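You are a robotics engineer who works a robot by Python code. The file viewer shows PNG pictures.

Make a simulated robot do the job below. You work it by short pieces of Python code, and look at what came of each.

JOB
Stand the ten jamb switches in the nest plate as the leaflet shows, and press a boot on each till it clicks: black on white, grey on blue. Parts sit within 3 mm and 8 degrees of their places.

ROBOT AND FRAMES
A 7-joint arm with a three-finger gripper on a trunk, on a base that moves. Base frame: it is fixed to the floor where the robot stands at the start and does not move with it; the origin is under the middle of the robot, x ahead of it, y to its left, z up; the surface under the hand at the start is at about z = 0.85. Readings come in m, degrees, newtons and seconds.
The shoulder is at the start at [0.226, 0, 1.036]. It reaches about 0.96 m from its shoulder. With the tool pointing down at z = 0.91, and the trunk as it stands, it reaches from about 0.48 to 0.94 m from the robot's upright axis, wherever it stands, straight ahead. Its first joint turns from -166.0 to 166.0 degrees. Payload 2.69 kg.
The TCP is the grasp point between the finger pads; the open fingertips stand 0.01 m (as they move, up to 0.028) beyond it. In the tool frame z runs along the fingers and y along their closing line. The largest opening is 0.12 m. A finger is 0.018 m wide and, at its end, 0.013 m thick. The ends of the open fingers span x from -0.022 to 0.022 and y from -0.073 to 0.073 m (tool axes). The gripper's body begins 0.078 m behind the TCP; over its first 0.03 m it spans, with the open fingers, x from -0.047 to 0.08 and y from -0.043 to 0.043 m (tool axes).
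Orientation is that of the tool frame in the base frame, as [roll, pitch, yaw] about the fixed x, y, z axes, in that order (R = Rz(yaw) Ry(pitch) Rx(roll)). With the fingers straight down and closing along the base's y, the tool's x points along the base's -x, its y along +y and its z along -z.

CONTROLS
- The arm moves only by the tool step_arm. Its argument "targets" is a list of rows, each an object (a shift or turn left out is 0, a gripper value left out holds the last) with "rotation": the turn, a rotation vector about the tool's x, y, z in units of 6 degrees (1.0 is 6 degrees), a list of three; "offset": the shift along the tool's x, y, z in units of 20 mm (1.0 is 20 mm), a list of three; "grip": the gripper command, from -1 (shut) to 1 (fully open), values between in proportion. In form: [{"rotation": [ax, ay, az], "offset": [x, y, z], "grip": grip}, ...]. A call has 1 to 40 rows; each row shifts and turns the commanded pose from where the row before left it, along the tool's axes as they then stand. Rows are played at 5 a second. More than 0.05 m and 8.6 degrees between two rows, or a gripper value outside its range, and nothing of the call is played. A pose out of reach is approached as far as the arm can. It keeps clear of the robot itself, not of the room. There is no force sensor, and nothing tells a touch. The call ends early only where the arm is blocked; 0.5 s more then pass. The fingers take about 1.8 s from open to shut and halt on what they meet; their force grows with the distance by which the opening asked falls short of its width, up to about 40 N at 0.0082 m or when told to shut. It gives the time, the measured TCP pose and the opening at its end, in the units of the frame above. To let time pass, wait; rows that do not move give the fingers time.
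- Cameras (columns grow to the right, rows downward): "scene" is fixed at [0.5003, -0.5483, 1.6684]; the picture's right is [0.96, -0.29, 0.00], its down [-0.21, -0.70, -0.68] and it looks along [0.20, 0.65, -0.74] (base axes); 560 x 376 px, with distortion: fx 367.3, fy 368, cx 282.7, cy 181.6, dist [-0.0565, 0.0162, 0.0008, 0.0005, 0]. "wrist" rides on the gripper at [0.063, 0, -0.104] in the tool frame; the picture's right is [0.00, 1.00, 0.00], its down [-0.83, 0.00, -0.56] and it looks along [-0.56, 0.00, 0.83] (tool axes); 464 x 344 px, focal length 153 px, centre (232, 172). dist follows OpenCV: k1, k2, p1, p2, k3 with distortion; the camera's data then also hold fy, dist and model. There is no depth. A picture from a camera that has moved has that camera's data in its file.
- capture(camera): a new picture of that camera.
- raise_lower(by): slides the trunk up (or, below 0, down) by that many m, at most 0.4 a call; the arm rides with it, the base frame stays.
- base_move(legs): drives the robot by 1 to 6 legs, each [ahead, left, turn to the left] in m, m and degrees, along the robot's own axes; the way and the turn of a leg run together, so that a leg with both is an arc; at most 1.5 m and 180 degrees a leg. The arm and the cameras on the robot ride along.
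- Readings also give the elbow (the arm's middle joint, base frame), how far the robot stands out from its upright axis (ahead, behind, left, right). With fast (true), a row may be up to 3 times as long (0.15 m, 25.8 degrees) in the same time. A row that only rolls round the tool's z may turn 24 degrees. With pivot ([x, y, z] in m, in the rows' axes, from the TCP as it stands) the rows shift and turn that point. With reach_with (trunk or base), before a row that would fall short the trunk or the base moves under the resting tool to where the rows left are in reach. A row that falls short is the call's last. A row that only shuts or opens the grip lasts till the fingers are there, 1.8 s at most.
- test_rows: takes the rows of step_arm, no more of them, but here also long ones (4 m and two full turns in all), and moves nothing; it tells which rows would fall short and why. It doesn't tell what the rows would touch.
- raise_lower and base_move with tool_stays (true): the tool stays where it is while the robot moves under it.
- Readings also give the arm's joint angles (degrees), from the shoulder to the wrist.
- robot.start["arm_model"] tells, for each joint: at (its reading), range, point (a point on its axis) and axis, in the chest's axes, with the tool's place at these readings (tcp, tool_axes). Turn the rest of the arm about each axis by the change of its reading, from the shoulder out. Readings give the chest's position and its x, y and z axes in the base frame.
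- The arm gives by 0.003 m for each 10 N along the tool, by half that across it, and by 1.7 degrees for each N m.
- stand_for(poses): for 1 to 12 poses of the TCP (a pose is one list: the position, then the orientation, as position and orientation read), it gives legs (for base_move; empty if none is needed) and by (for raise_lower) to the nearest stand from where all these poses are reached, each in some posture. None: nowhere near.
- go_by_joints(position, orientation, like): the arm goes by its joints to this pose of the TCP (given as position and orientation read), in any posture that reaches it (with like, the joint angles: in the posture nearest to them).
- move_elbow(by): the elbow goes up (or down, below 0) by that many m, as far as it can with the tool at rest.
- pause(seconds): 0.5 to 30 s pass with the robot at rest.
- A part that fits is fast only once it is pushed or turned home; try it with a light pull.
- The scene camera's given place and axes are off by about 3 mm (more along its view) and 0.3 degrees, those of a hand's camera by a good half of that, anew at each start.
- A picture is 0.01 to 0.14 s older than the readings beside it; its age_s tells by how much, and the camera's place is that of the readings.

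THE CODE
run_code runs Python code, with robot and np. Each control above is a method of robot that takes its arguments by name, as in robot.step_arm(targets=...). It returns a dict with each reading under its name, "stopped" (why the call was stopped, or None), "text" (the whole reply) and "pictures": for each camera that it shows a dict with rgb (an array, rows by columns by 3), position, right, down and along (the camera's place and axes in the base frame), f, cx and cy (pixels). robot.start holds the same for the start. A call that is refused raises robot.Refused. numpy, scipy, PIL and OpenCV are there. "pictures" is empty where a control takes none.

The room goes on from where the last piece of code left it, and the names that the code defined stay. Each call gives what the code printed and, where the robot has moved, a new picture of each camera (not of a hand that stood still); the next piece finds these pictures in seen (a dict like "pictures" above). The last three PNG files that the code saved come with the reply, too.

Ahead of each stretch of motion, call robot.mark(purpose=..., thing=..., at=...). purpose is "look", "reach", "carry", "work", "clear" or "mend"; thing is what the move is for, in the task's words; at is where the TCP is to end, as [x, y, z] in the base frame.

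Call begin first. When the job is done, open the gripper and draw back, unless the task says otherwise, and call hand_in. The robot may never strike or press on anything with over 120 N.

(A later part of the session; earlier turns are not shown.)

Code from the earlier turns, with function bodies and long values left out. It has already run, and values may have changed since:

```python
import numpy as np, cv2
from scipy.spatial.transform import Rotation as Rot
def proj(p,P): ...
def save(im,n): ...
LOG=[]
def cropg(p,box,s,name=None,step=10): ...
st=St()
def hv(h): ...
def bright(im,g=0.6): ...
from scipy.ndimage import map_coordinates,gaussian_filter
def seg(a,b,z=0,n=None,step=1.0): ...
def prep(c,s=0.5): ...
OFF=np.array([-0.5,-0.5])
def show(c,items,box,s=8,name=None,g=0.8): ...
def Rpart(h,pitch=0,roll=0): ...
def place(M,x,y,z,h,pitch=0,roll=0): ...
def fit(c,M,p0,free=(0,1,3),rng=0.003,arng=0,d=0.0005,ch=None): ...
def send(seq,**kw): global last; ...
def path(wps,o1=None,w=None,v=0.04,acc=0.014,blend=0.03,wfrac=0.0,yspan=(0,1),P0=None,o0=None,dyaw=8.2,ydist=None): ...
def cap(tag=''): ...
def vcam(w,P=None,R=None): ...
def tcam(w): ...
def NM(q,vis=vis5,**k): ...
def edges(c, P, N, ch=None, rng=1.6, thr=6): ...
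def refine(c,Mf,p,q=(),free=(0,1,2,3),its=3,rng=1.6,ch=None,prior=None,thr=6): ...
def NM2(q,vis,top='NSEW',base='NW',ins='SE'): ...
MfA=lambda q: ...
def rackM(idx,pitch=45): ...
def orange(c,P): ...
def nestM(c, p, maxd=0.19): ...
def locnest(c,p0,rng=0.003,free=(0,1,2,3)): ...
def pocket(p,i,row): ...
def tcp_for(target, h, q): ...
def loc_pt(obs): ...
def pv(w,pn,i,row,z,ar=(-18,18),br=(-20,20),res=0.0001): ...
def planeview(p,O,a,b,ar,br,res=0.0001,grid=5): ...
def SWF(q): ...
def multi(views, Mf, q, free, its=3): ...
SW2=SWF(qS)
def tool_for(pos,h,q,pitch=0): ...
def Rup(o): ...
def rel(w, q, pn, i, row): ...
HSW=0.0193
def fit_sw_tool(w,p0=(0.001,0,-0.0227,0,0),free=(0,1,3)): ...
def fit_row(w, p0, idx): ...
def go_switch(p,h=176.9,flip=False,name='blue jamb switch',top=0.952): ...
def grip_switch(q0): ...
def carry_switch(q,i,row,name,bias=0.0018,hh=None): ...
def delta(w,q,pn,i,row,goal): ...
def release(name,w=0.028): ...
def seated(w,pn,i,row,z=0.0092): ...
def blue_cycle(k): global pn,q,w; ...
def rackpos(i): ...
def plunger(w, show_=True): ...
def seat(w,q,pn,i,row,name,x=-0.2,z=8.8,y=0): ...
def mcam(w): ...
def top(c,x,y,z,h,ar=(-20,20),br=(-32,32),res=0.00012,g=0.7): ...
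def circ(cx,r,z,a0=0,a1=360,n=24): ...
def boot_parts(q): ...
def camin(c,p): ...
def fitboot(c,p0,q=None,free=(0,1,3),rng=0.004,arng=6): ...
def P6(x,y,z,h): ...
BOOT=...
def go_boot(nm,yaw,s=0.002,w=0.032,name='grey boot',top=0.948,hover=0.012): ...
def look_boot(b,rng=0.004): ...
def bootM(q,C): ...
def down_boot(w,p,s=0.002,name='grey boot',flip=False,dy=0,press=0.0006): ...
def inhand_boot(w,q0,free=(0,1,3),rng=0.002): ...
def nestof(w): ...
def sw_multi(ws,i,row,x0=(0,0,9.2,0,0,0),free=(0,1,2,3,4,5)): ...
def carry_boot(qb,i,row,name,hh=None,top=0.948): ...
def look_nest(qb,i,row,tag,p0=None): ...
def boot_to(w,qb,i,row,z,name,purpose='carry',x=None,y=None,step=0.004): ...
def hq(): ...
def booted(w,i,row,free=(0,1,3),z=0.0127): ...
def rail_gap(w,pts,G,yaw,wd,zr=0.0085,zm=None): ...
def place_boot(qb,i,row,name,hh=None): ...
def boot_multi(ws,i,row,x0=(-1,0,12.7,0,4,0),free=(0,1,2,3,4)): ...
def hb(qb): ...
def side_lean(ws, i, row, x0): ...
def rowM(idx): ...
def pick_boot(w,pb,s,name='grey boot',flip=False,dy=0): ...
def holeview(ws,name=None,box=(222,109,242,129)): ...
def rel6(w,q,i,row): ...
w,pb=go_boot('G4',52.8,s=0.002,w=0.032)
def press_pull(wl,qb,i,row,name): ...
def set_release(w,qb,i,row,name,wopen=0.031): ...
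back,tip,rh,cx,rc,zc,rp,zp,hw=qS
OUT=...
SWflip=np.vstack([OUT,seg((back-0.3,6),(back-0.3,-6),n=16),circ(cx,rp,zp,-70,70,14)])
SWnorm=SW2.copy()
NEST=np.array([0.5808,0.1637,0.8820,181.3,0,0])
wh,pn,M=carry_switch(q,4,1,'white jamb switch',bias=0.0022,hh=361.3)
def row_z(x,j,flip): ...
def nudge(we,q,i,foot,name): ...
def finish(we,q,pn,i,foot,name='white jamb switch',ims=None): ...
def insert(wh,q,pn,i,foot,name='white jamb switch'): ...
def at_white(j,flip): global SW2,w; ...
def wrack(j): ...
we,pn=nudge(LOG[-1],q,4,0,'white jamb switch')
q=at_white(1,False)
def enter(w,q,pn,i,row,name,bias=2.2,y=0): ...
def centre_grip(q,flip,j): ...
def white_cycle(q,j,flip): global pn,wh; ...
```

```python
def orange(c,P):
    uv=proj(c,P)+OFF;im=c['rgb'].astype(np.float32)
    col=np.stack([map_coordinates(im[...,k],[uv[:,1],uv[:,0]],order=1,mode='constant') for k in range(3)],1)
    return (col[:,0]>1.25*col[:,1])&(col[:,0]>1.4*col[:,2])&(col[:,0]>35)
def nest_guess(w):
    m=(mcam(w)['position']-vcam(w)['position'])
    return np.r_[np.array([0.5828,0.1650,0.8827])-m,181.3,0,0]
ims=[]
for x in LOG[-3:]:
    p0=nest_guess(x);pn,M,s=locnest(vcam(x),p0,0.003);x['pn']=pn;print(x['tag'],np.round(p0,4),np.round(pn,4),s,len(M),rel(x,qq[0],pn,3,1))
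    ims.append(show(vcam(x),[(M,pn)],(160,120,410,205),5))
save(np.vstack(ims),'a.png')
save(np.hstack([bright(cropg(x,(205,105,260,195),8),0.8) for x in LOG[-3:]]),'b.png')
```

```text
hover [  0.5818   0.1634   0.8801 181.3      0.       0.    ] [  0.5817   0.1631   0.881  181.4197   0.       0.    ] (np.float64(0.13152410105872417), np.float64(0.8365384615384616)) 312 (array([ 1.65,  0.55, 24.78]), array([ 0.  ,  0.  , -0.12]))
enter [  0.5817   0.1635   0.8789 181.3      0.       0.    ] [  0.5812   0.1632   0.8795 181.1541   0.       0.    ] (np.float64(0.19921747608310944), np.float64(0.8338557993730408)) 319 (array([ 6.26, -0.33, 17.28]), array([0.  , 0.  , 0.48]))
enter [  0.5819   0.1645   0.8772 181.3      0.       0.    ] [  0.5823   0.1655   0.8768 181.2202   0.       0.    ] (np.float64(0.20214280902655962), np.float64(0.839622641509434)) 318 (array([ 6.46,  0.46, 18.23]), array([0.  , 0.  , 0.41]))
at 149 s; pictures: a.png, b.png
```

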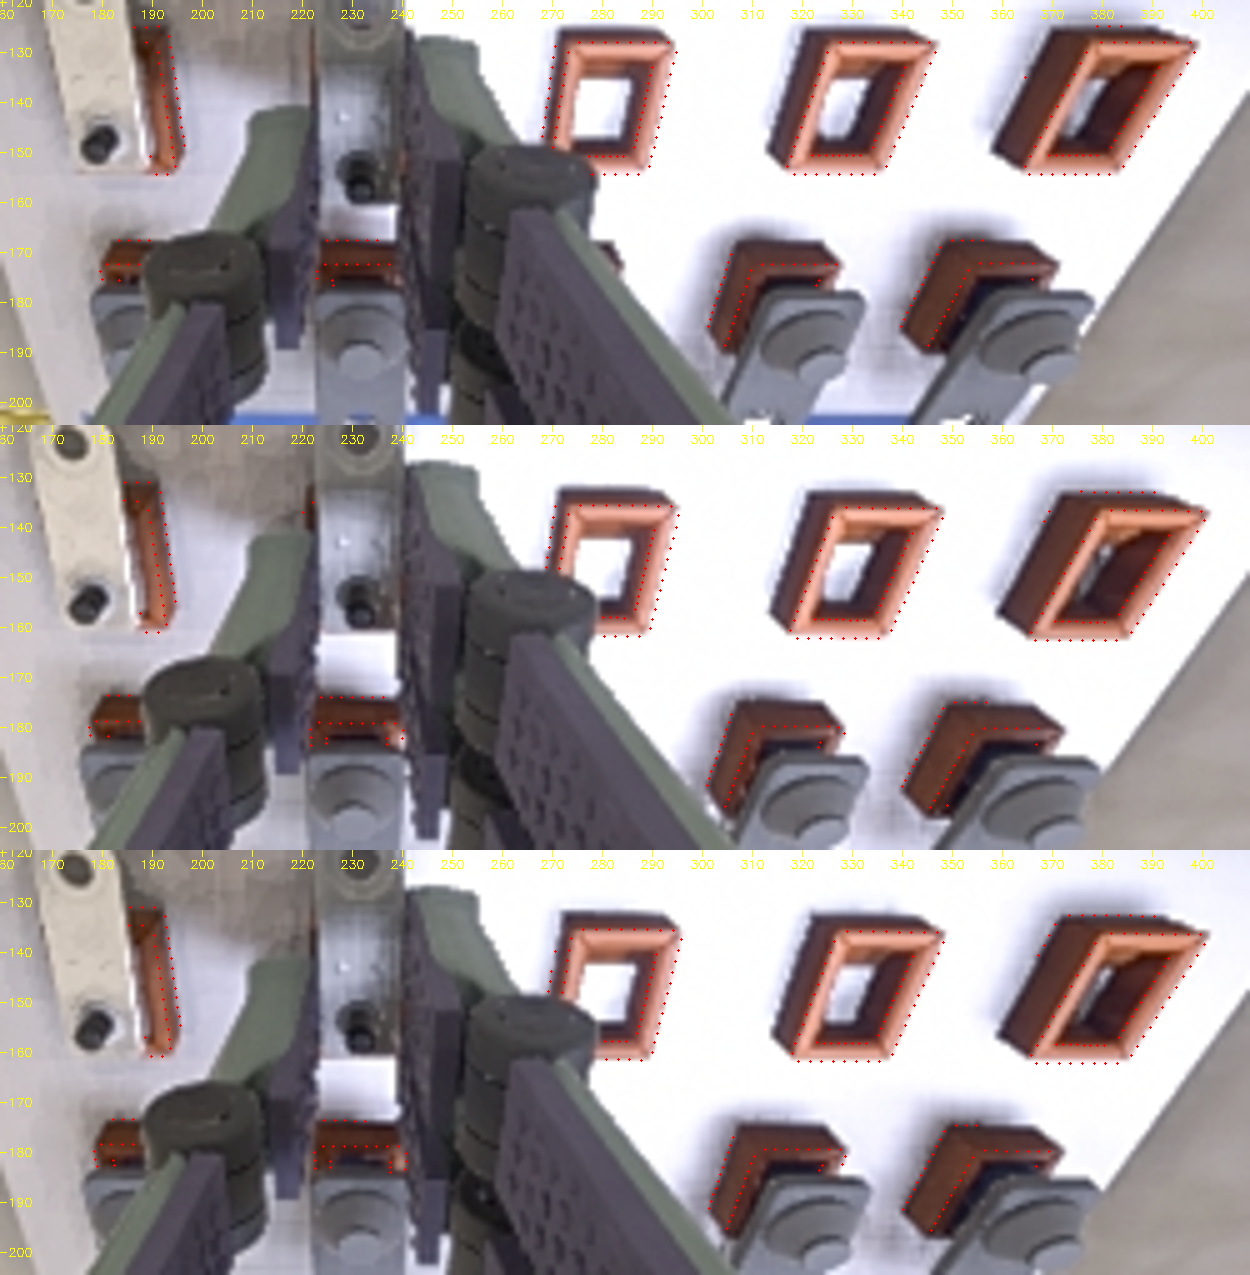

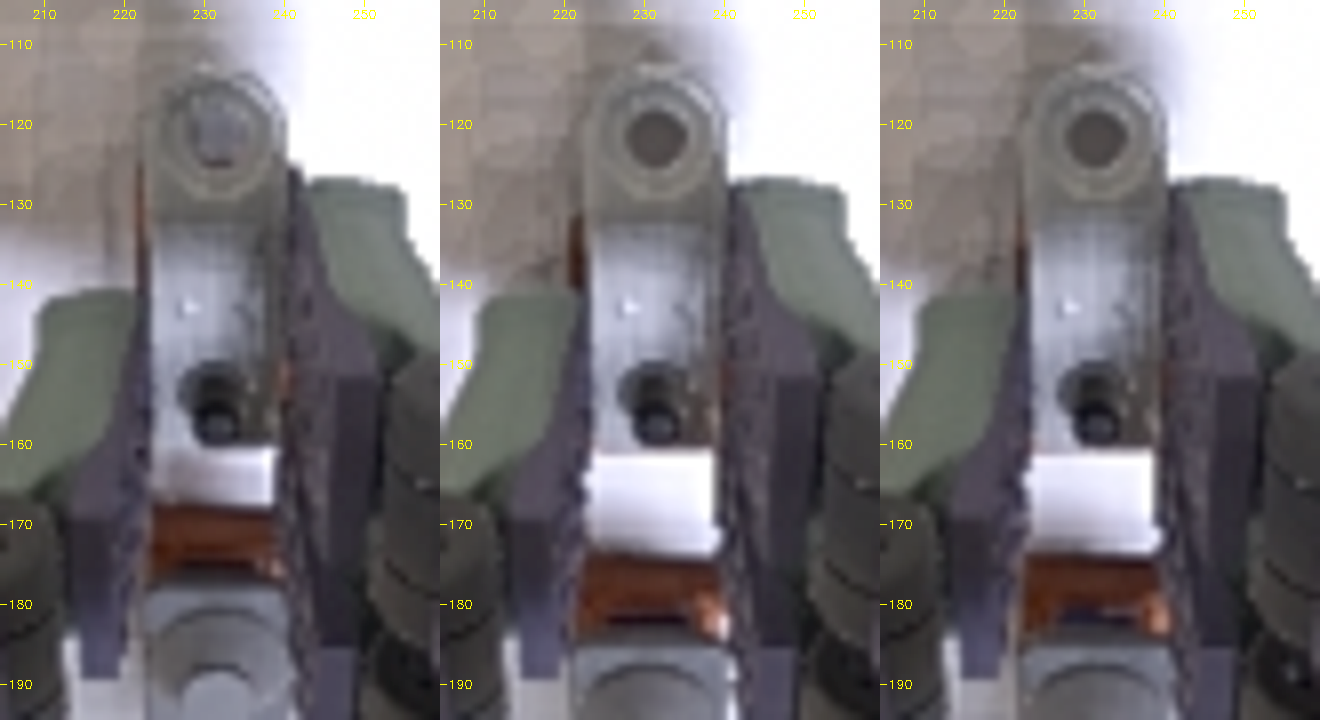

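```python
_locnest=locnest
def locnest(c,p0,rng=0.003,free=(0,1,2,3)):
    # always start from the readings' guess, and refuse a poor fit
    g=nest_guess(c['src']) if 'src' in c else p0
    pn,M,s=_locnest(c,g,0.002,free)
    assert len(M)>200 and s[1]>0.68 and np.abs(pn[:3]-g[:3]).max()<0.0035 and abs(pn[3]-181.3)<0.5,(pn,g,s,len(M))
    return pn,M,s
_vcam=vcam
def vcam(w,P=None,R=None):
    c=_vcam(w,P,R)
    if P is None: c['src']=w
    return c
def mcam(w):
    R=Rot.from_euler('xyz',w['mO'],degrees=True);c=_vcam(w,w['mP'],R)
    c['position']=(c['position']+w['position']+[0,0,0.0008])/2
    for k in ('right','down','along'): v=c[k]+w[k];c[k]=v/np.linalg.norm(v)
    return c
q,foot=qq
T=np.array([0.6336,0.3214,0.9252])
robot.mark(purpose='mend',thing='white jamb switch',at=T.tolist())
send([(np.array([0.6365,0.3222,0.9235]),(1.5,0),None),(T,(1.35,0),None)])
wh=cap('hover');pn,M,s=locnest(vcam(wh),NEST);wh['pn']=pn;print(pn,s,len(M),rel(wh,q,pn,3,1))
r_=rel(wh,q,pn,3,1)[0];assert abs(r_[0]-2)<2.5 and abs(r_[1])<1.6
insert(wh,q,pn,3,0)
q=at_white(2,True)
```

```text
t 150.0 cmd [0.6336 0.3214 0.9252] [1.4 0.  0. ] err mm [ 1.1  2.1 -0.2] deg [ 0.01 -0.3  -0.05] w 0.0148 j [36.1, 106.6, -79.1, 120.2, -70.5, 90.7, 84.6] 
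[  0.5801187    0.16286483   0.88220626 181.37922628   0.           0.        ] (np.float64(0.1506654484548483), np.float64(0.8498402555910544)) 313 (array([ 4.2 , -0.41, 19.81]), array([ 0.  ,  0.  , -0.12]))
t 151.0 cmd [0.6316 0.3214 0.9209] [1.5 0.  0. ] err mm [1.6 1.7 1.9] deg [-0.1  -0.2  -0.17] w 0.0148 j [36.0, 106.5, -79.5, 120.6, -70.7, 90.4, 85.0] 
nest [  0.58063148   0.16277094   0.88132857 181.51800142   0.           0.        ] (np.float64(0.1955675436118918), np.float64(0.8618618618618619)) 333
rel (array([ 2.06, -0.43, 16.38]), array([ 0.  ,  0.  , -0.14]))
in hand [  0.72  -0.06 -23.18   0.08   0.     0.  ] (np.float64(0.2064749490539779), np.float64(0.9069767441860465))
t 152.0 cmd [0.6292 0.3217 0.9134] [1.5 0.  0. ] err mm [1.5 0.9 2.8] deg [-0.09 -0.3  -0.17] w 0.0148 j [36.1, 106.2, -80.2, 121.3, -71.4, 89.8, 85.4] 
nest [  0.58017812   0.16317788   0.88017073 181.56089679   0.           0.        ] (np.float64(0.18817286084381318), np.float64(0.8705882352941177)) 340
rel (array([ 0.26, -0.46, 10.06]), array([ 0.  ,  0.  , -0.18]))
in hand [  0.7   -0.02 -23.18   0.09   0.     0.  ] (np.float64(0.19840072175637852), np.float64(0.9534883720930233))
t 152.8 cmd [0.6292 0.3217 0.9134] [1.5 0.  0. ] err mm [ 0.7  1.1 -0.3] deg [ 0.1   0.1  -0.27] w 0.029 j [36.3, 105.9, -80.3, 121.5, -71.3, 89.7, 85.4] 
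t 154.8 cmd [0.7665 0.2506 0.9015] [-3.1 -4.   0. ] err mm [1.5 1.1 0.4] deg [-0.28  0.32 -0.02] w 0.029 j [40.0, 102.5, -84.9, 104.2, -80.3, 90.5, 68.0] 
atsw [  0.13  -0.83 -22.6 ] (np.float64(0.2878255149433433), np.float64(0.9496644295302014))
before grip [  0.06  -0.85 -22.6  179.55   0.     0.  ] (np.float64(0.196948311603435), np.float64(0.9530201342281879))
at 155 s; pictures: scene, wrist, a.png, c.png
```

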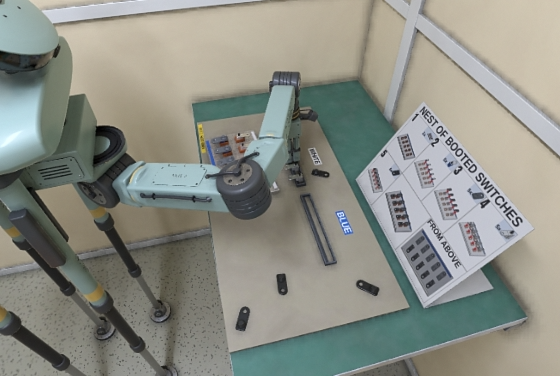

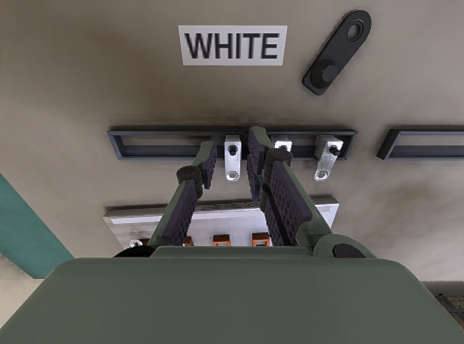

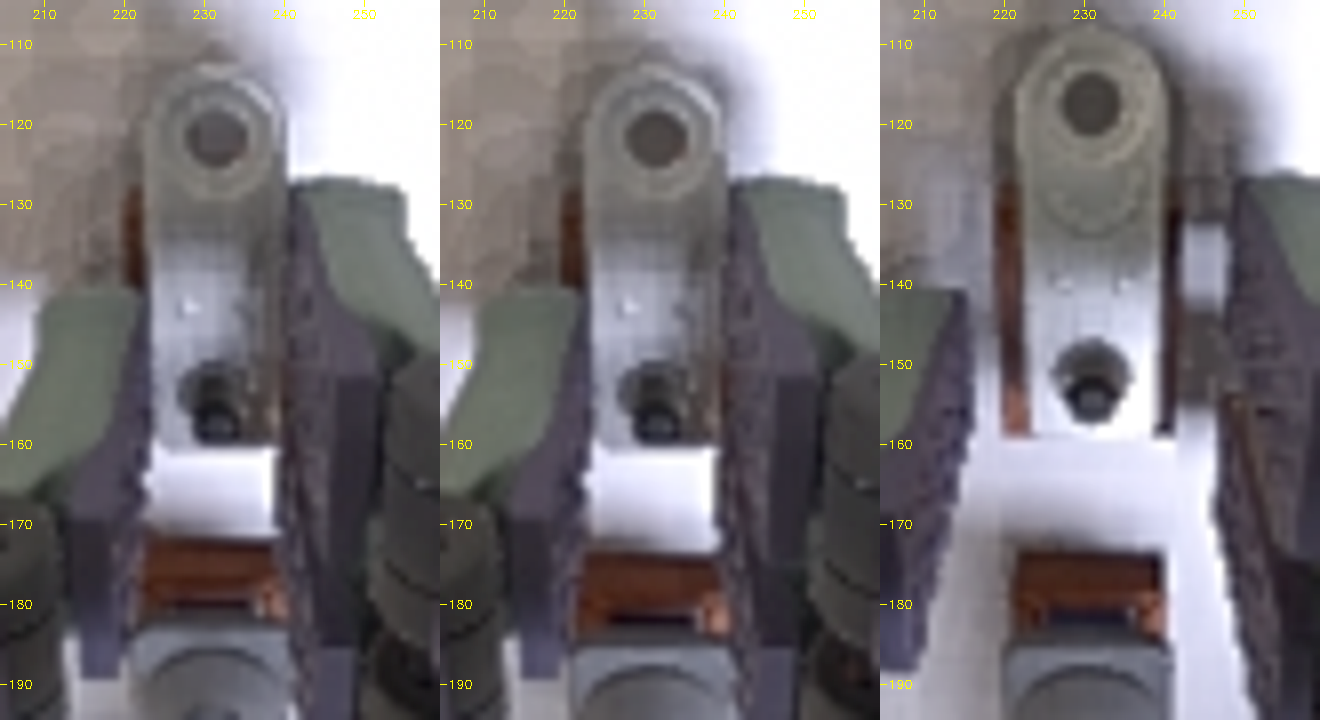

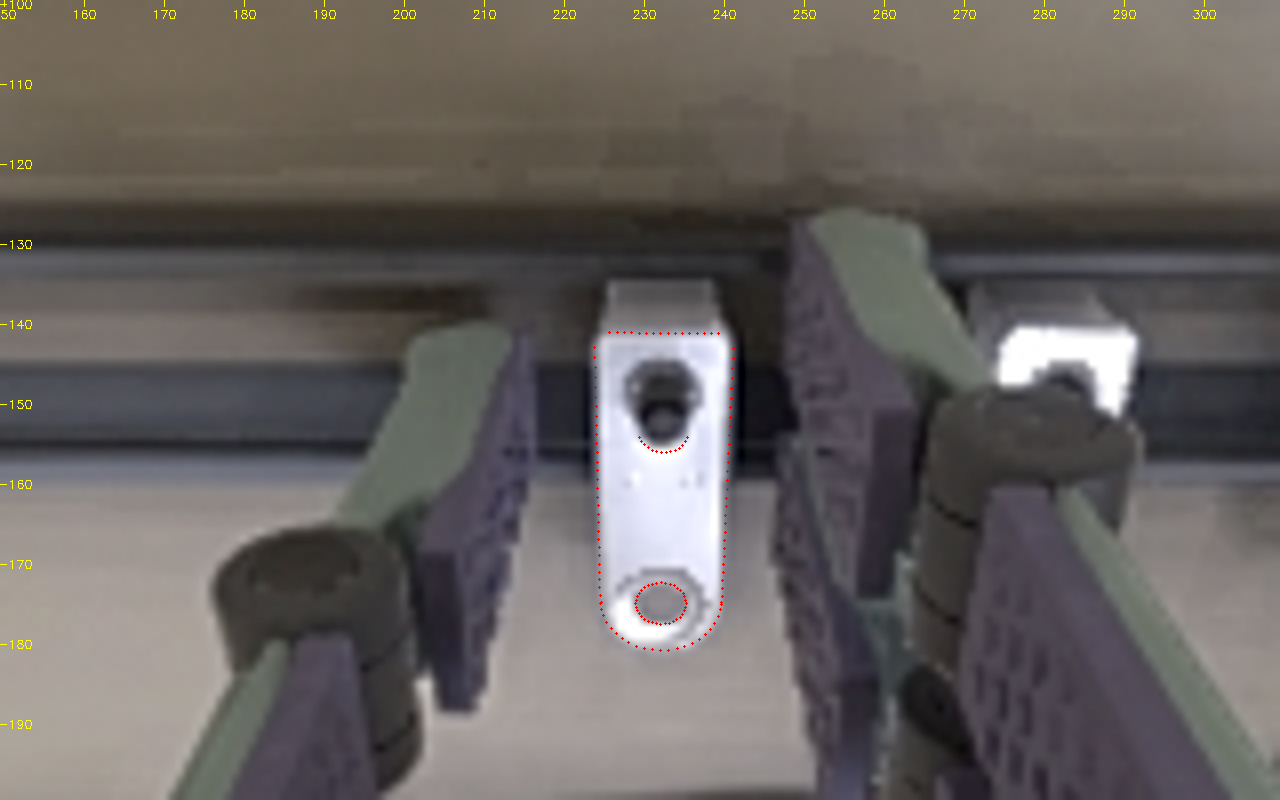

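```python
p,M,s=fitboot(mcam(w),BOOT['K4'],rng=0.003,arng=3);print('K4',np.round(p,4),s);BOOT['K4']=(BOOT['K4']+p)/2
white_cycle(q,2,True)
q=at_white(3,False)
```

```text
K4 [  0.8262   0.1755   0.8634 -33.3311   0.       0.    ] (np.float64(0.10362358685502787), np.float64(0.9158878504672897))
t 155.8 cmd [0.7665 0.2506 0.9015] [-3.1 -4.   0. ] err mm [1.4 1.3 0.5] deg [-0.19  0.21 -0.01] w 0.0146 j [40.0, 102.5, -84.9, 104.2, -80.3, 90.5, 68.0] 
in hand [  0.04  -0.36 -22.6  178.34   0.     0.  ] (np.float64(0.2072240298646187), np.float64(0.7986577181208053))
foot 0.4182141524087207
t 161.6 cmd [0.6345 0.2696 0.9284] [181.6   0.    0. ] err mm [3.3 0.8 1.7] deg [ 0.1  0.1 -0.2] w 0.0146 j [43.2, 99.3, -74.0, 123.2, -73.4, 98.0, -98.9] 
nest [  0.58100638   0.16216768   0.87952662 181.42840179   0.           0.        ] (np.float64(0.2201294338610743), np.float64(0.7909090909090909)) 330
rel (array([ 2.27,  1.41, 26.27]), array([ 0.  ,  0.  , -0.13]))
t 162.7 cmd [0.6344 0.2674 0.9176] [181.7   0.    0. ] err mm [2.4 2.5 7.9] deg [ 0.31 -0.29 -0.33] w 0.0146 j [43.6, 98.9, -74.3, 123.8, -73.9, 97.6, -98.8] 
nest [  0.58098899   0.16276897   0.87465808 181.53189192   0.           0.        ] (np.float64(0.10475467659641759), np.float64(0.9347826086956522)) 368
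rel (array([ 2.38, -1.52, 20.37]), array([ 0. ,  0. , -0.1]))
in hand [  0.71  -0.4  -22.6  177.4    0.     0.  ] (np.float64(0.20391745424764646), np.float64(0.738255033557047))
t 163.3 cmd [0.6338 0.2685 0.9143] [181.7   0.    0. ] err mm [ 2.5  2.8 10. ] deg [ 0.51 -0.49 -0.33] w 0.0146 j [43.6, 98.8, -74.4, 124.0, -74.2, 97.3, -98.7] 
rel (array([ 2.35,  0.15, 18.82]), array([ 0.  ,  0.  , -0.24]))
Traceback (most recent call last):
  File "code75", line 3, in <module>
    white_cycle(q,2,True)
    ~~~~~~~~~~~^^^^^^^^^^
  File "code72", line 28, in white_cycle
    insert(wh,q,pn,i,foot)
    ~~~~~~^^^^^^^^^^^^^^^^
  File "code71", line 18, in insert
    we,pn=nudge(we,q,i,foot,name);assert rel(we,q,pn,i,1)[0][2]<16.9
                                         ^^^^^^^^^^^^^^^^^^^^^^^^^^^
AssertionError
at 163 s; pictures: scene, wrist, a.png
```

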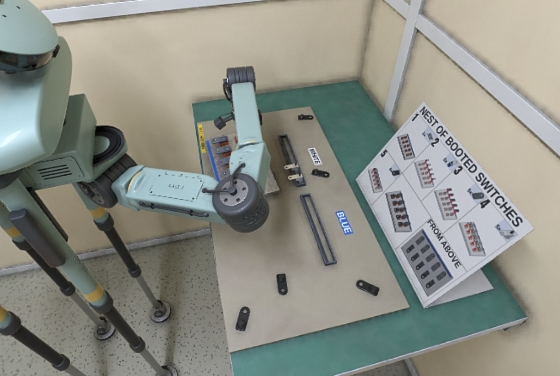

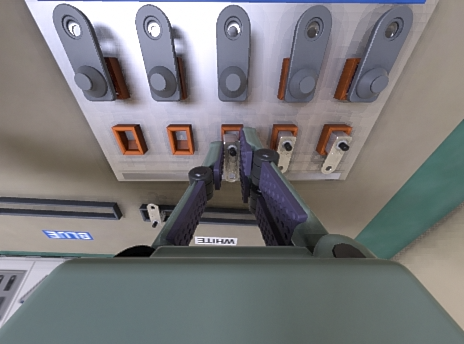

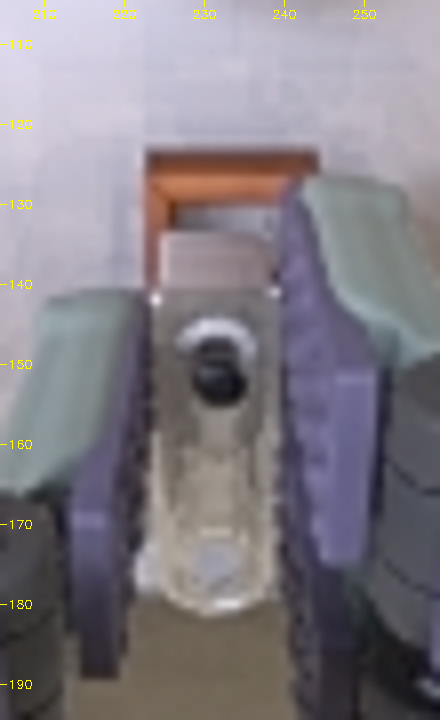

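```python
q,foot=qq
T=np.array([0.6340,0.2688,0.9262])
robot.mark(purpose='mend',thing='white jamb switch',at=T.tolist())
send([(st.P+(T-st.P)*f,(181.5,0),None) for f in (0.6,1)])
wh2=cap('hover');pn,M,s=locnest(vcam(wh2),NEST);wh2['pn']=pn;print(pn,s,len(M),rel(wh2,q,pn,2,1),rel6(wh2,q,2,1))
save(np.hstack([bright(cropg(x,(213,118,250,186),10,step=5),0.8) for x in LOG[-4:]]),'a.png')
x=LOG[-4];c=vcam(x);show(c,[(nestM(c,x['pn']),x['pn'])],(100,40,370,170),5,'b.png')
```

```text
t 164.2 cmd [0.634  0.2688 0.9262] [181.5   0.    0. ] err mm [1.8 1.6 1.4] deg [ 0.1  0.  -0.1] w 0.0146 j [43.5, 99.2, -74.0, 123.7, -73.4, 97.9, -98.8] 
[  0.58125602   0.16467758   0.88136749 181.23385797   0.           0.        ] (np.float64(0.10072183845262656), np.float64(0.9529085872576177)) 361 (array([ 1.13, -1.74, 22.24]), array([ 0.  ,  0.  , -0.03])) (array([ 1.16, -1.74, 22.22]), array([ 0.01,  0.08, -0.03]))
at 164 s; pictures: scene, wrist, a.png, b.png
```

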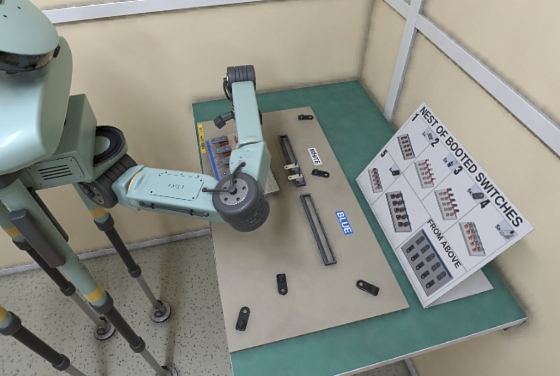

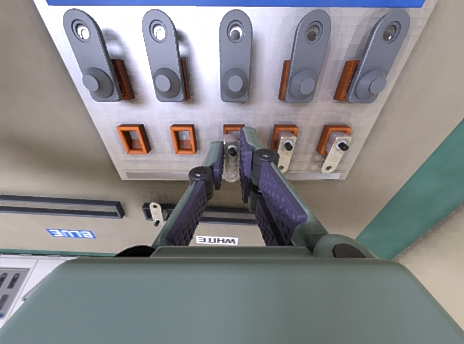

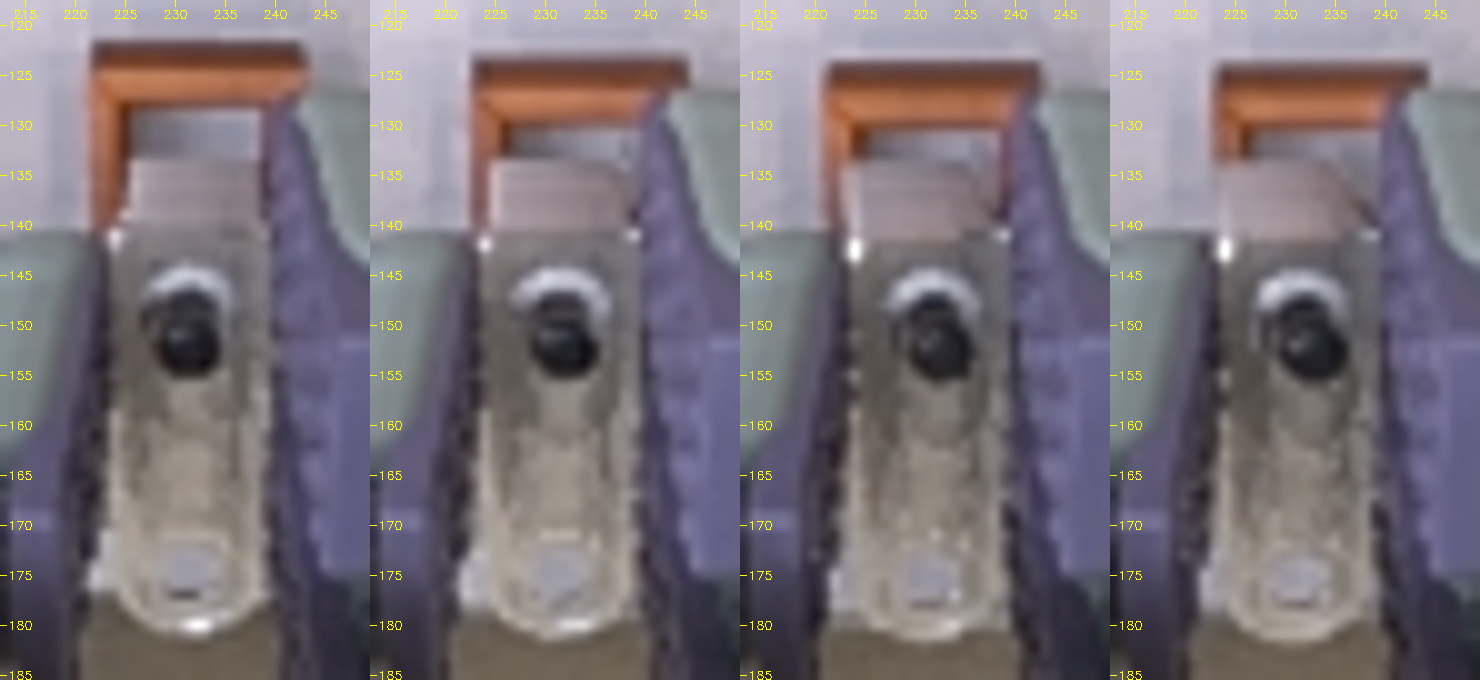

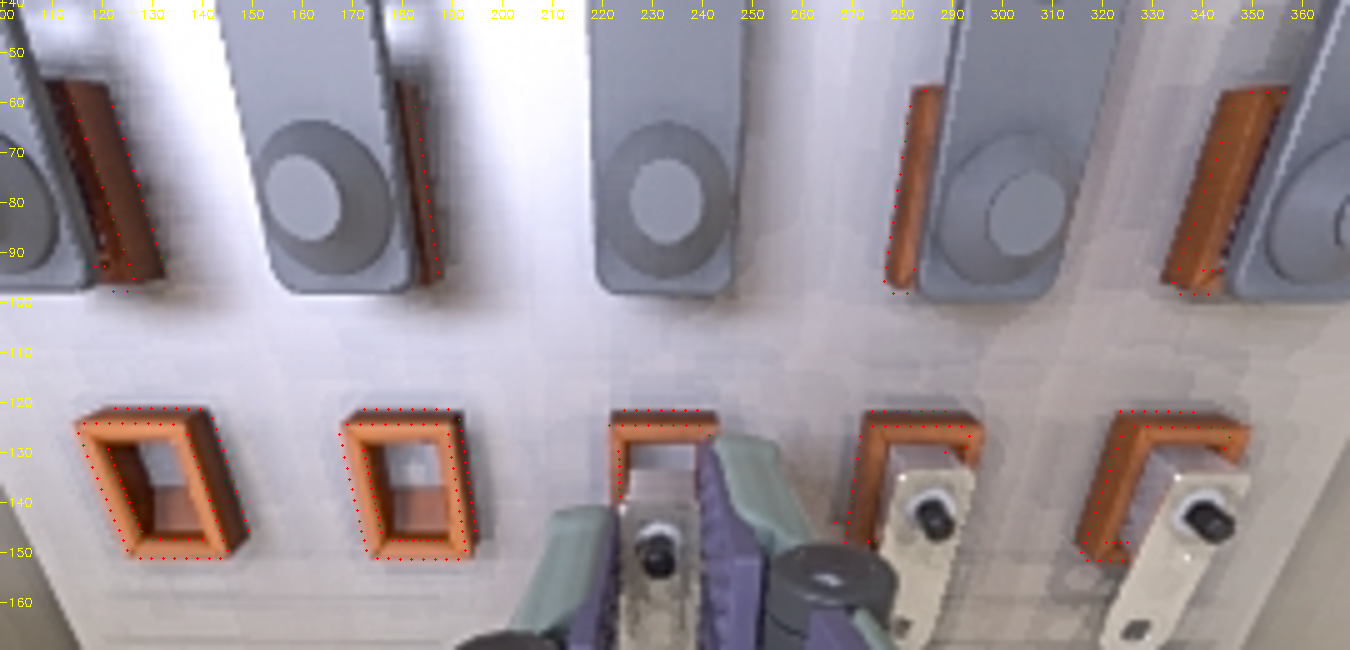

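```python
def locnest(c,p0=None,rng=0.003,free=(0,1,2,3)):
    g=nest_guess(c['src']);ch=prep(c)
    p1,M,s=_locnest(c,g,0.002,free);cands=[]
    for st0 in [p1,g]+[g+np.r_[dx,dy,dz,0,0,0] for dx,dy,dz in ((0,.0013,0),(0,-.0013,0),(.0013,0,0),(-.0013,0,0),(0,0,.0015),(0,0,-.0015))]:
        p=st0
        for rr in (1.8,1.2):
            M=nestM(c,p);p,_,s=refine(c,M,p,free=free,ch=ch,rng=rr,its=2)
        M=nestM(c,p);P,N=place(M,*p);e,n,ok=edges(c,P,N,ch=ch,rng=1.2);r_=np.abs(((proj(c,P)+OFF-e)*n).sum(1))
        cands.append(((ok&(r_<0.35)).sum(),p,M,s))
    k,pn,M,s=max(cands,key=lambda t:t[0])
    assert len(M)>170 and k/len(M)>0.5 and np.abs(pn[:3]-g[:3]).max()<0.0035 and abs(pn[3]-181.3)<0.5,(pn,g,s,len(M),k)
    return pn,M,(round(k/len(M),2),round(s[0],2))
print(locnest(vcam(LOG[-4]))[::2])
q=q.copy();q[5]=-6.2;q[2]=-0.0223
q=refine(tcam(wh2),np.vstack([OUT[-36:],OUT[30:54],seg((back-0.3,6),(back-0.3,-6),n=16)]),q,free=(0,1),rng=1.0)[0];print(q)
T,o=tool_for(pocket(pn,2,1)+hv(1.3)*0.002+[0,0,HSW+0.003],361.3,q);print(T,o)
robot.mark(purpose='mend',thing='white jamb switch',at=T.tolist())
send(path([T],o,v=0.006,acc=0.005,dyaw=3.2))
wh=cap('hover');pn,M,s=locnest(vcam(wh));wh['pn']=pn;print(pn,s,len(M),rel(wh,q,pn,2,1))
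FOOT=np.c_[np.full(14,-9.4),np.linspace(-6.5,6.5,14),np.full(14,-19.3),np.zeros((14,2))]
c=vcam(wh);R=Rup(wh['o'])*Rpart(*q[3:6]);e=R.as_euler('xyz',degrees=True)
show(c,[(FOOT,np.r_[wh['cmdP']+Rup(wh['o']).apply(q[:3]),e[2],e[1],e[0]]),(M,pn)],(205,115,260,186),14,'a.png')
```

```text
(array([  0.57978799,   0.16394339,   0.88234997, 181.30344556,   0.        ,   0.        ]), (np.float64(0.83), np.float64(0.1)))
[ -0.00079461  -0.0001856   -0.0223     179.7          0.          -6.2       ]
[0.63404754 0.26824273 0.92581657] [181.59824532   0.03239966  -6.19991567]
t 165.2 cmd [0.634  0.2682 0.9258] [181.6   0.   -6.2] err mm [2.3 1.8 1.9] deg [ 0.   -0.17 -0.2 ] w 0.0146 j [47.1, 95.8, -72.0, 125.4, -73.8, 94.9, -100.5] 
[  0.5819207    0.16476399   0.88063698 181.37546547   0.           0.        ] (np.float64(0.81), np.float64(0.11)) 375 (array([ 1.59, -0.21, 23.03]), array([ 0.  ,  0.  , -0.08]))
at 165 s; pictures: scene, wrist, a.png
```

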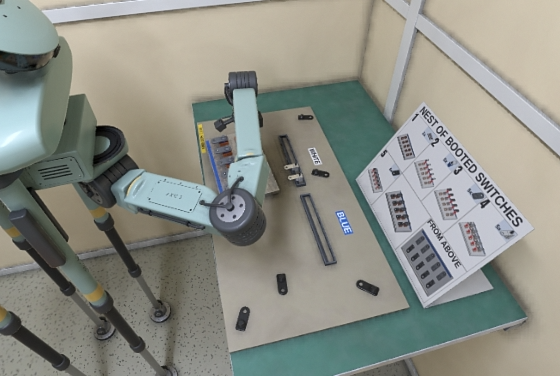

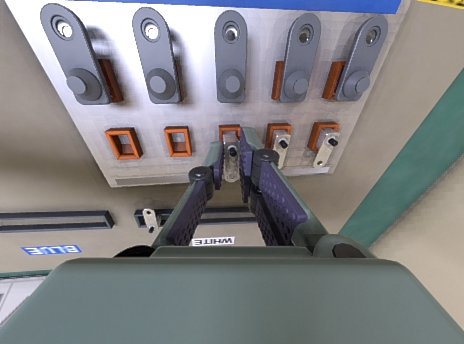

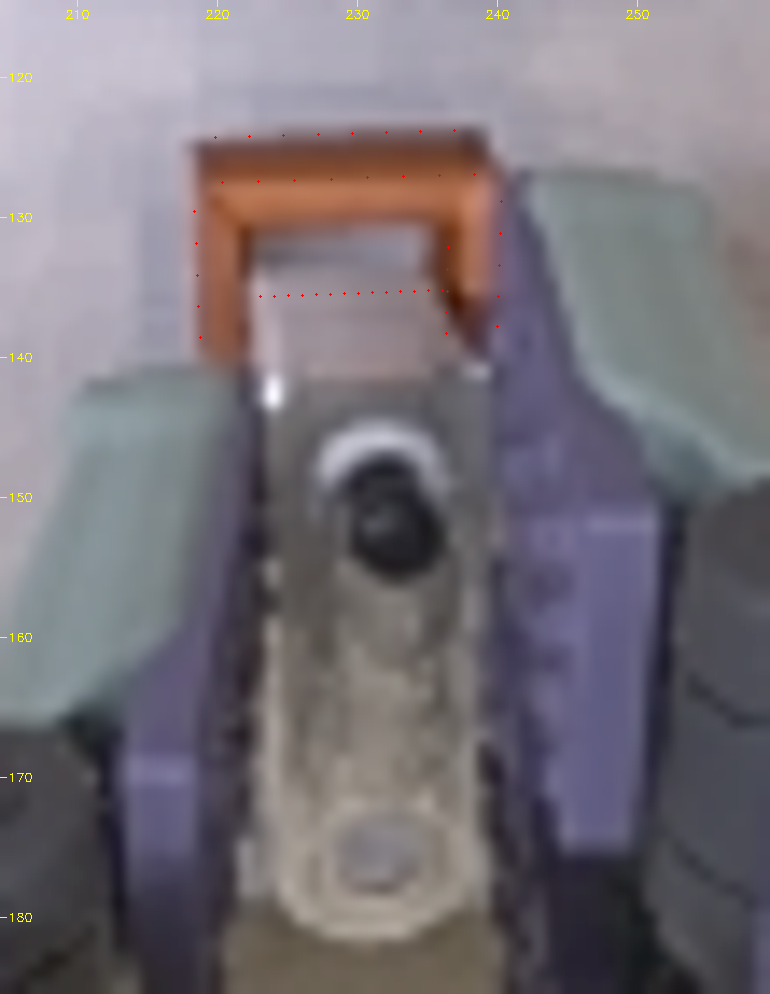

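```python
q[4]=3.2
T,o=tool_for(pocket(pn,2,1)+hv(1.3)*0.0020+[0,0,0.0157],360+pn[3]-180,q);print(T-st.P,o)
robot.mark(purpose='mend',thing='white jamb switch',at=T.tolist())
d=T-st.P
send([(st.P+d*[1,1,0.1],o,None),(st.P+d*[1,1,0.4],o,None),(st.P+d*[1,1,0.7],o,None),(T,o,None)])
we=cap('enter');pn,M,s=locnest(vcam(we));we['pn']=pn;print(pn,s,len(M),rel(we,q,pn,2,1))
save(np.hstack([bright(cropg(x,(205,115,260,186),10,step=5),0.8) for x in (wh,we)]),'a.png')
```

```text
[-0.00083777  0.00019116 -0.00740912] [181.32822154   3.21367029  -6.19294551]
t 166.3 cmd [0.6332 0.2684 0.9184] [181.3   3.2  -6.2] err mm [1.  1.6 1.8] deg [0.2  0.12 0.08] w 0.0146 j [47.9, 95.5, -72.6, 127.9, -76.7, 93.4, -99.6] 
[  0.5816376    0.16444598   0.88101234 181.1558098    0.           0.        ] (np.float64(0.83), np.float64(0.19)) 383 (array([ 1.89,  0.52, 15.32]), array([-0.  ,  0.  ,  0.22]))
at 166 s; pictures: scene, wrist, a.png
```

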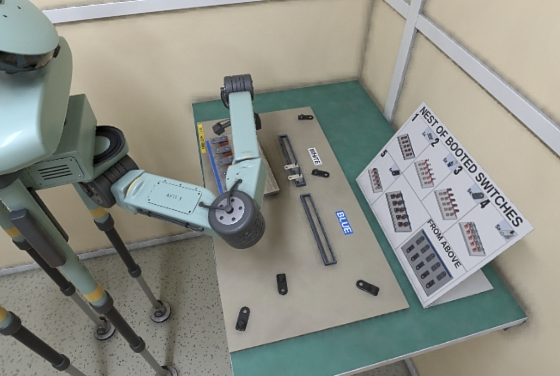

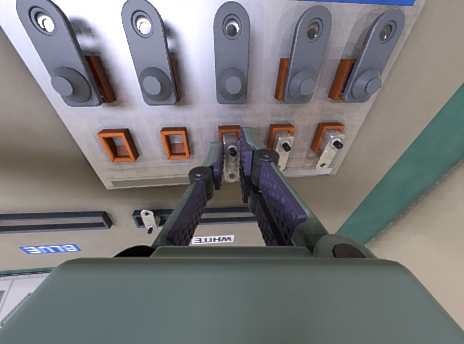

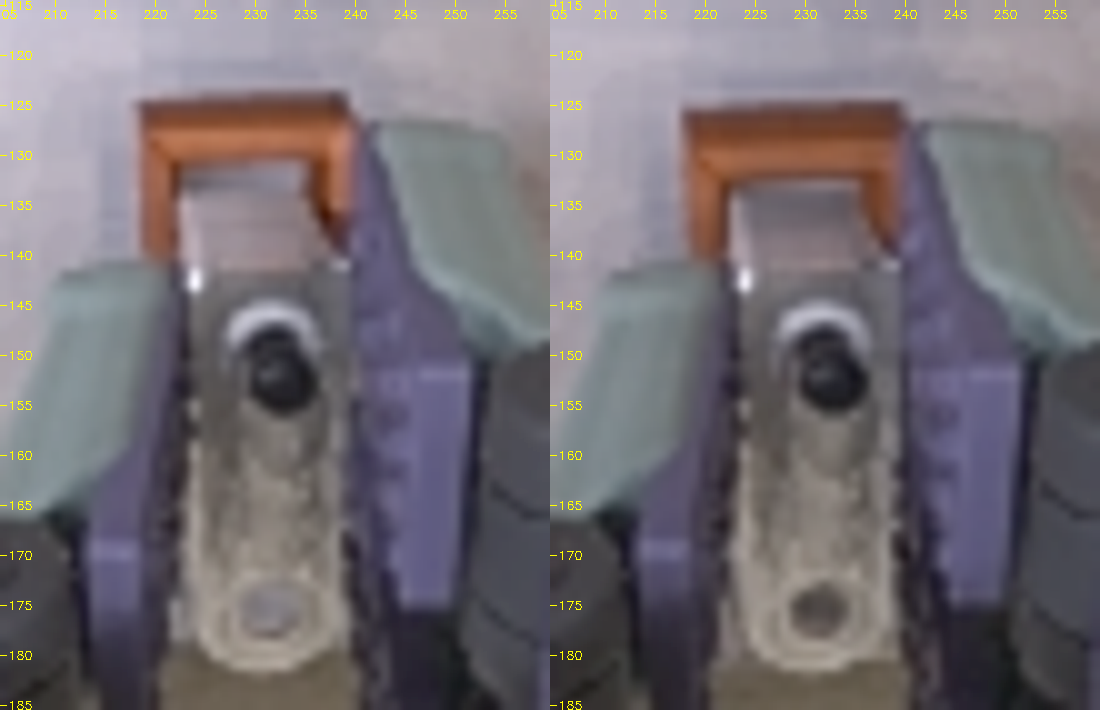

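```python
def nudge(we,q,i,foot,name):
    r_=rel(we,q,we['pn'],i,1)[0];lag=max(0,r_[2]-15.5)/1000
    d,e=delta(we,q,we['pn'],i,1,(2.0,-foot,15.5));T=st.P+d*[1,1,0]
    robot.mark(purpose='mend',thing=name,at=T.tolist())
    send([(st.P+d*[0.5,0.5,0]+[0,0,lag+0.001],st.o,None),(T+[0,0,lag+0.001],st.o,None),(T+[0,0,lag/2],st.o,None),(T,st.o,None)])
    w=cap('enter');pn,M,s=locnest(vcam(w));w['pn']=pn;print('rel',rel(w,q,pn,i,1));return w,pn
def enter(w,q,pn,i,row,name,bias=2.2,y=0):
    d,e=delta(w,q,pn,i,row,(bias,y,15.5));d[1]-=0.0003;T=st.P+d;o=st.o-[e[2],0,0]
    robot.mark(purpose='carry',thing=name,at=T.tolist())
    n=max(2,int(np.ceil(-d[2]/0.004)))
    send([(st.P+d*[1,1,0.15],o,None)]+[(st.P+d*[1,1,0.15+0.85*(k+1)/n],o,None) for k in range(n)])
    w=cap('enter');pn,M,s=locnest(vcam(w),pn,0.002);w['pn']=pn;print('nest',pn,s,len(M));print('rel',rel(w,q,pn,i,row))
    q2,_,s=refine(tcam(w),SW2,q,free=(0,1,3),rng=1.0);print('in hand',np.round(q2*[1000,1000,1000,1,1,1],2),s)
    return w,pn,q2
ws,pn,q3=seat(we,q,pn,2,1,'white jamb switch',x=0.1,z=9.0,y=0.2)
assert rel(ws,q,pn,2,1)[0][2]<12
release('white jamb switch',0.029);wr=cap('rel')
save(np.hstack([bright(cropg(x,(205,115,300,190),8,step=5),0.8) for x in (ws,wr)]),'a.png')
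q=at_white(3,False)
```

```text
t 167.3 cmd [0.6314 0.2681 0.9121] [181.3   3.2  -6.2] err mm [1.5 0.9 1.4] deg [0.2  0.12 0.08] w 0.0146 j [48.0, 95.1, -73.2, 128.5, -77.4, 93.0, -99.3] 
nest [  0.58167871   0.16412594   0.88010921 181.15425533   0.           0.        ] (np.float64(0.81), np.float64(0.1)) 374
rel (array([0.06, 0.53, 9.91]), array([-0.  ,  0.  ,  0.22]))
in hand [ -1.98   0.35 -22.3  180.6    3.2   -6.2 ] (np.float64(0.19780560491369953), np.float64(0.7516778523489933))
t 168.1 cmd [0.6314 0.2681 0.9121] [181.3   3.2  -6.2] err mm [1.7 1.3 1.5] deg [ 0.01 -0.19  0.07] w 0.0283 j [48.1, 95.2, -73.3, 128.9, -77.8, 92.8, -99.1] 
t 170.1 cmd [0.764  0.2056 0.9015] [176.9   4.    0. ] err mm [1.8 1.1 3.1] deg [-0.  0. -0.] w 0.0283 j [45.5, 96.3, -79.6, 106.3, -84.5, 96.5, -115.4] 
before grip [  0.22   0.53 -24.33  -0.4    0.     0.  ] (np.float64(0.19384235400599953), np.float64(0.8604651162790697))
at 170 s; pictures: scene, wrist, a.png, c.png
```

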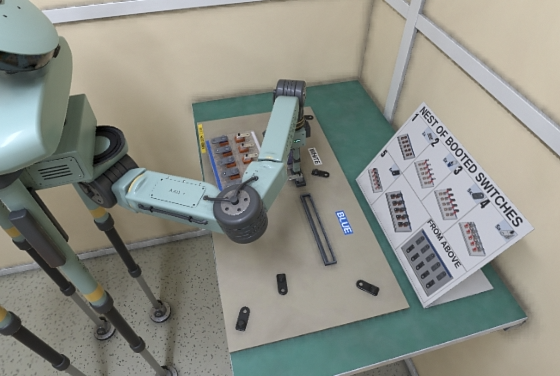

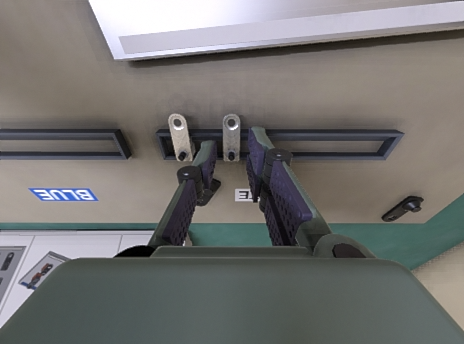

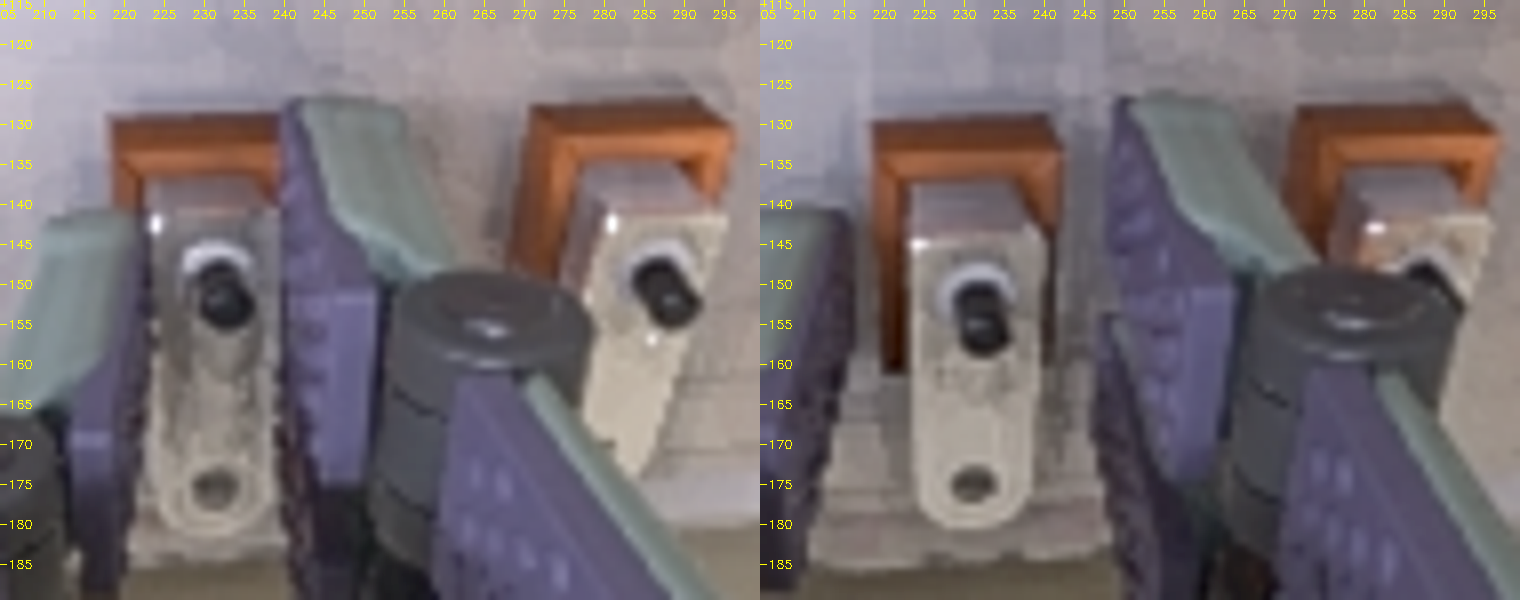

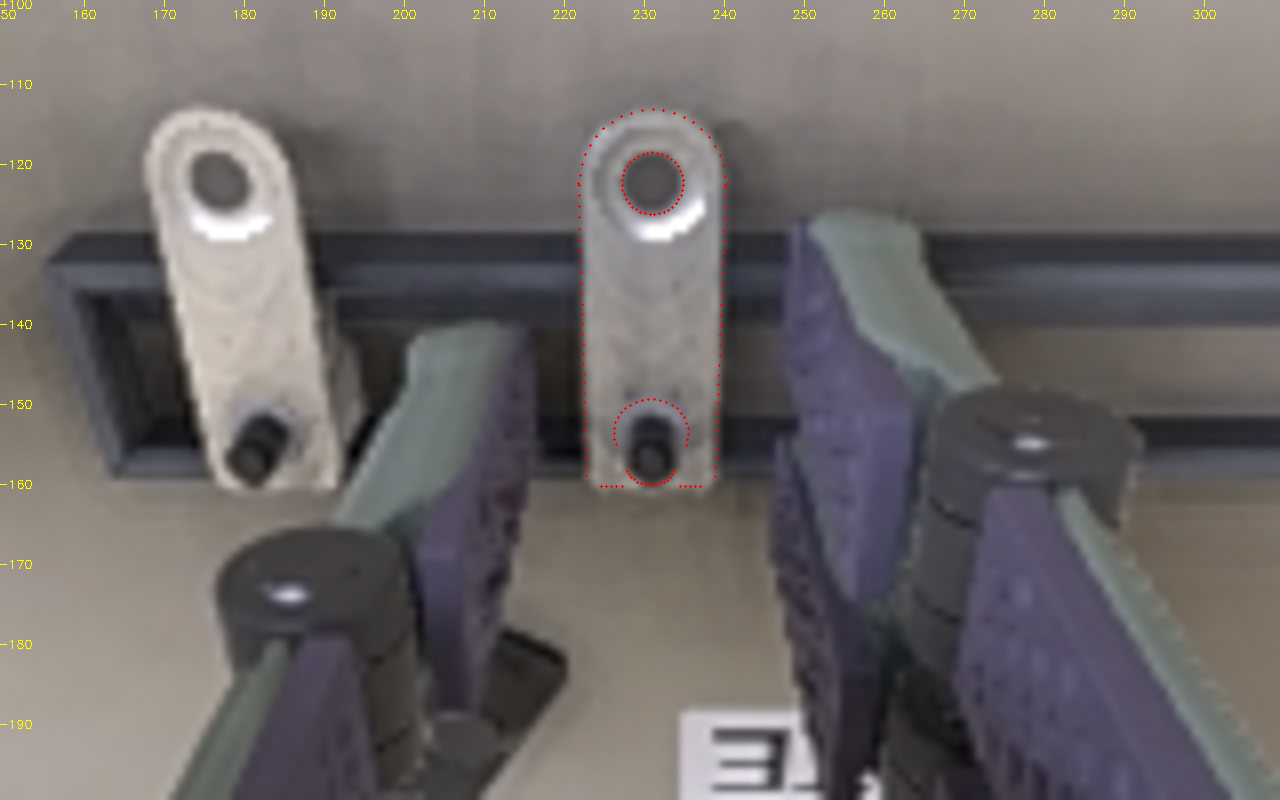

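```python
r_=row_z(w,3,False);q[2]=(r_[2]+q[2])/2;q=refine(tcam(w),SW2,q,free=(0,1,3),rng=1.0)[0]
def white_to_hover(q,j,flip):
    assert abs(q[1])<0.003 and abs(q[0])<0.003 and -0.0248<q[2]<-0.0205
    q,foot,wg=centre_grip(q,flip,j);i=4-j
    wh,pn,M=carry_switch(q,i,1,'white jamb switch',bias=0.0022,hh=361.3 if flip else 1.3);wh['pn']=pn
    print(rel6(wh,q,i,1))
    R=Rup(wh['o'])*Rpart(*q[3:6]);e=R.as_euler('xyz',degrees=True)
    show(vcam(wh),[(M,pn),(SW2,np.r_[wh['cmdP']+Rup(wh['o']).apply(q[:3]),e[2],e[1],e[0]])],(150,100,350,200),7,'a.png')
    return q,foot,wh,pn
q,foot,wh,pn=white_to_hover(q,3,False)
```

```text
atsw [  0.17   0.51 -24.44] (np.float64(0.10384321595151191), np.float64(0.8575581395348837))
t 171.1 cmd [0.764  0.2056 0.9015] [176.9   4.    0. ] err mm [1.7 1.5 3.1] deg [-0.  0. -0.] w 0.015 j [45.5, 96.3, -79.6, 106.3, -84.5, 96.4, -115.3] 
in hand [  0.11   0.01 -24.39  -0.28   0.     0.  ] (np.float64(0.12420567942120203), np.float64(0.877906976744186))
foot 0.40178635729756135
t 176.6 cmd [0.6355 0.2175 0.9302] [1.6 0.  0. ] err mm [1.4 1.1 1.2] deg [0.2  0.11 0.02] w 0.015 j [55.1, 109.7, -77.3, 125.6, -66.6, 88.3, 70.7] 
nest [  0.58038826   0.16453133   0.88046281 181.06824319   0.           0.        ] (np.float64(0.64), np.float64(0.19)) 310
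rel (array([ 2.38, -0.61, 25.34]), array([0.  , 0.  , 0.23]))
(array([ 2.26, -1.  , 24.82]), array([0.31, 0.05, 0.14]))
at 177 s; pictures: scene, wrist, a.png
```

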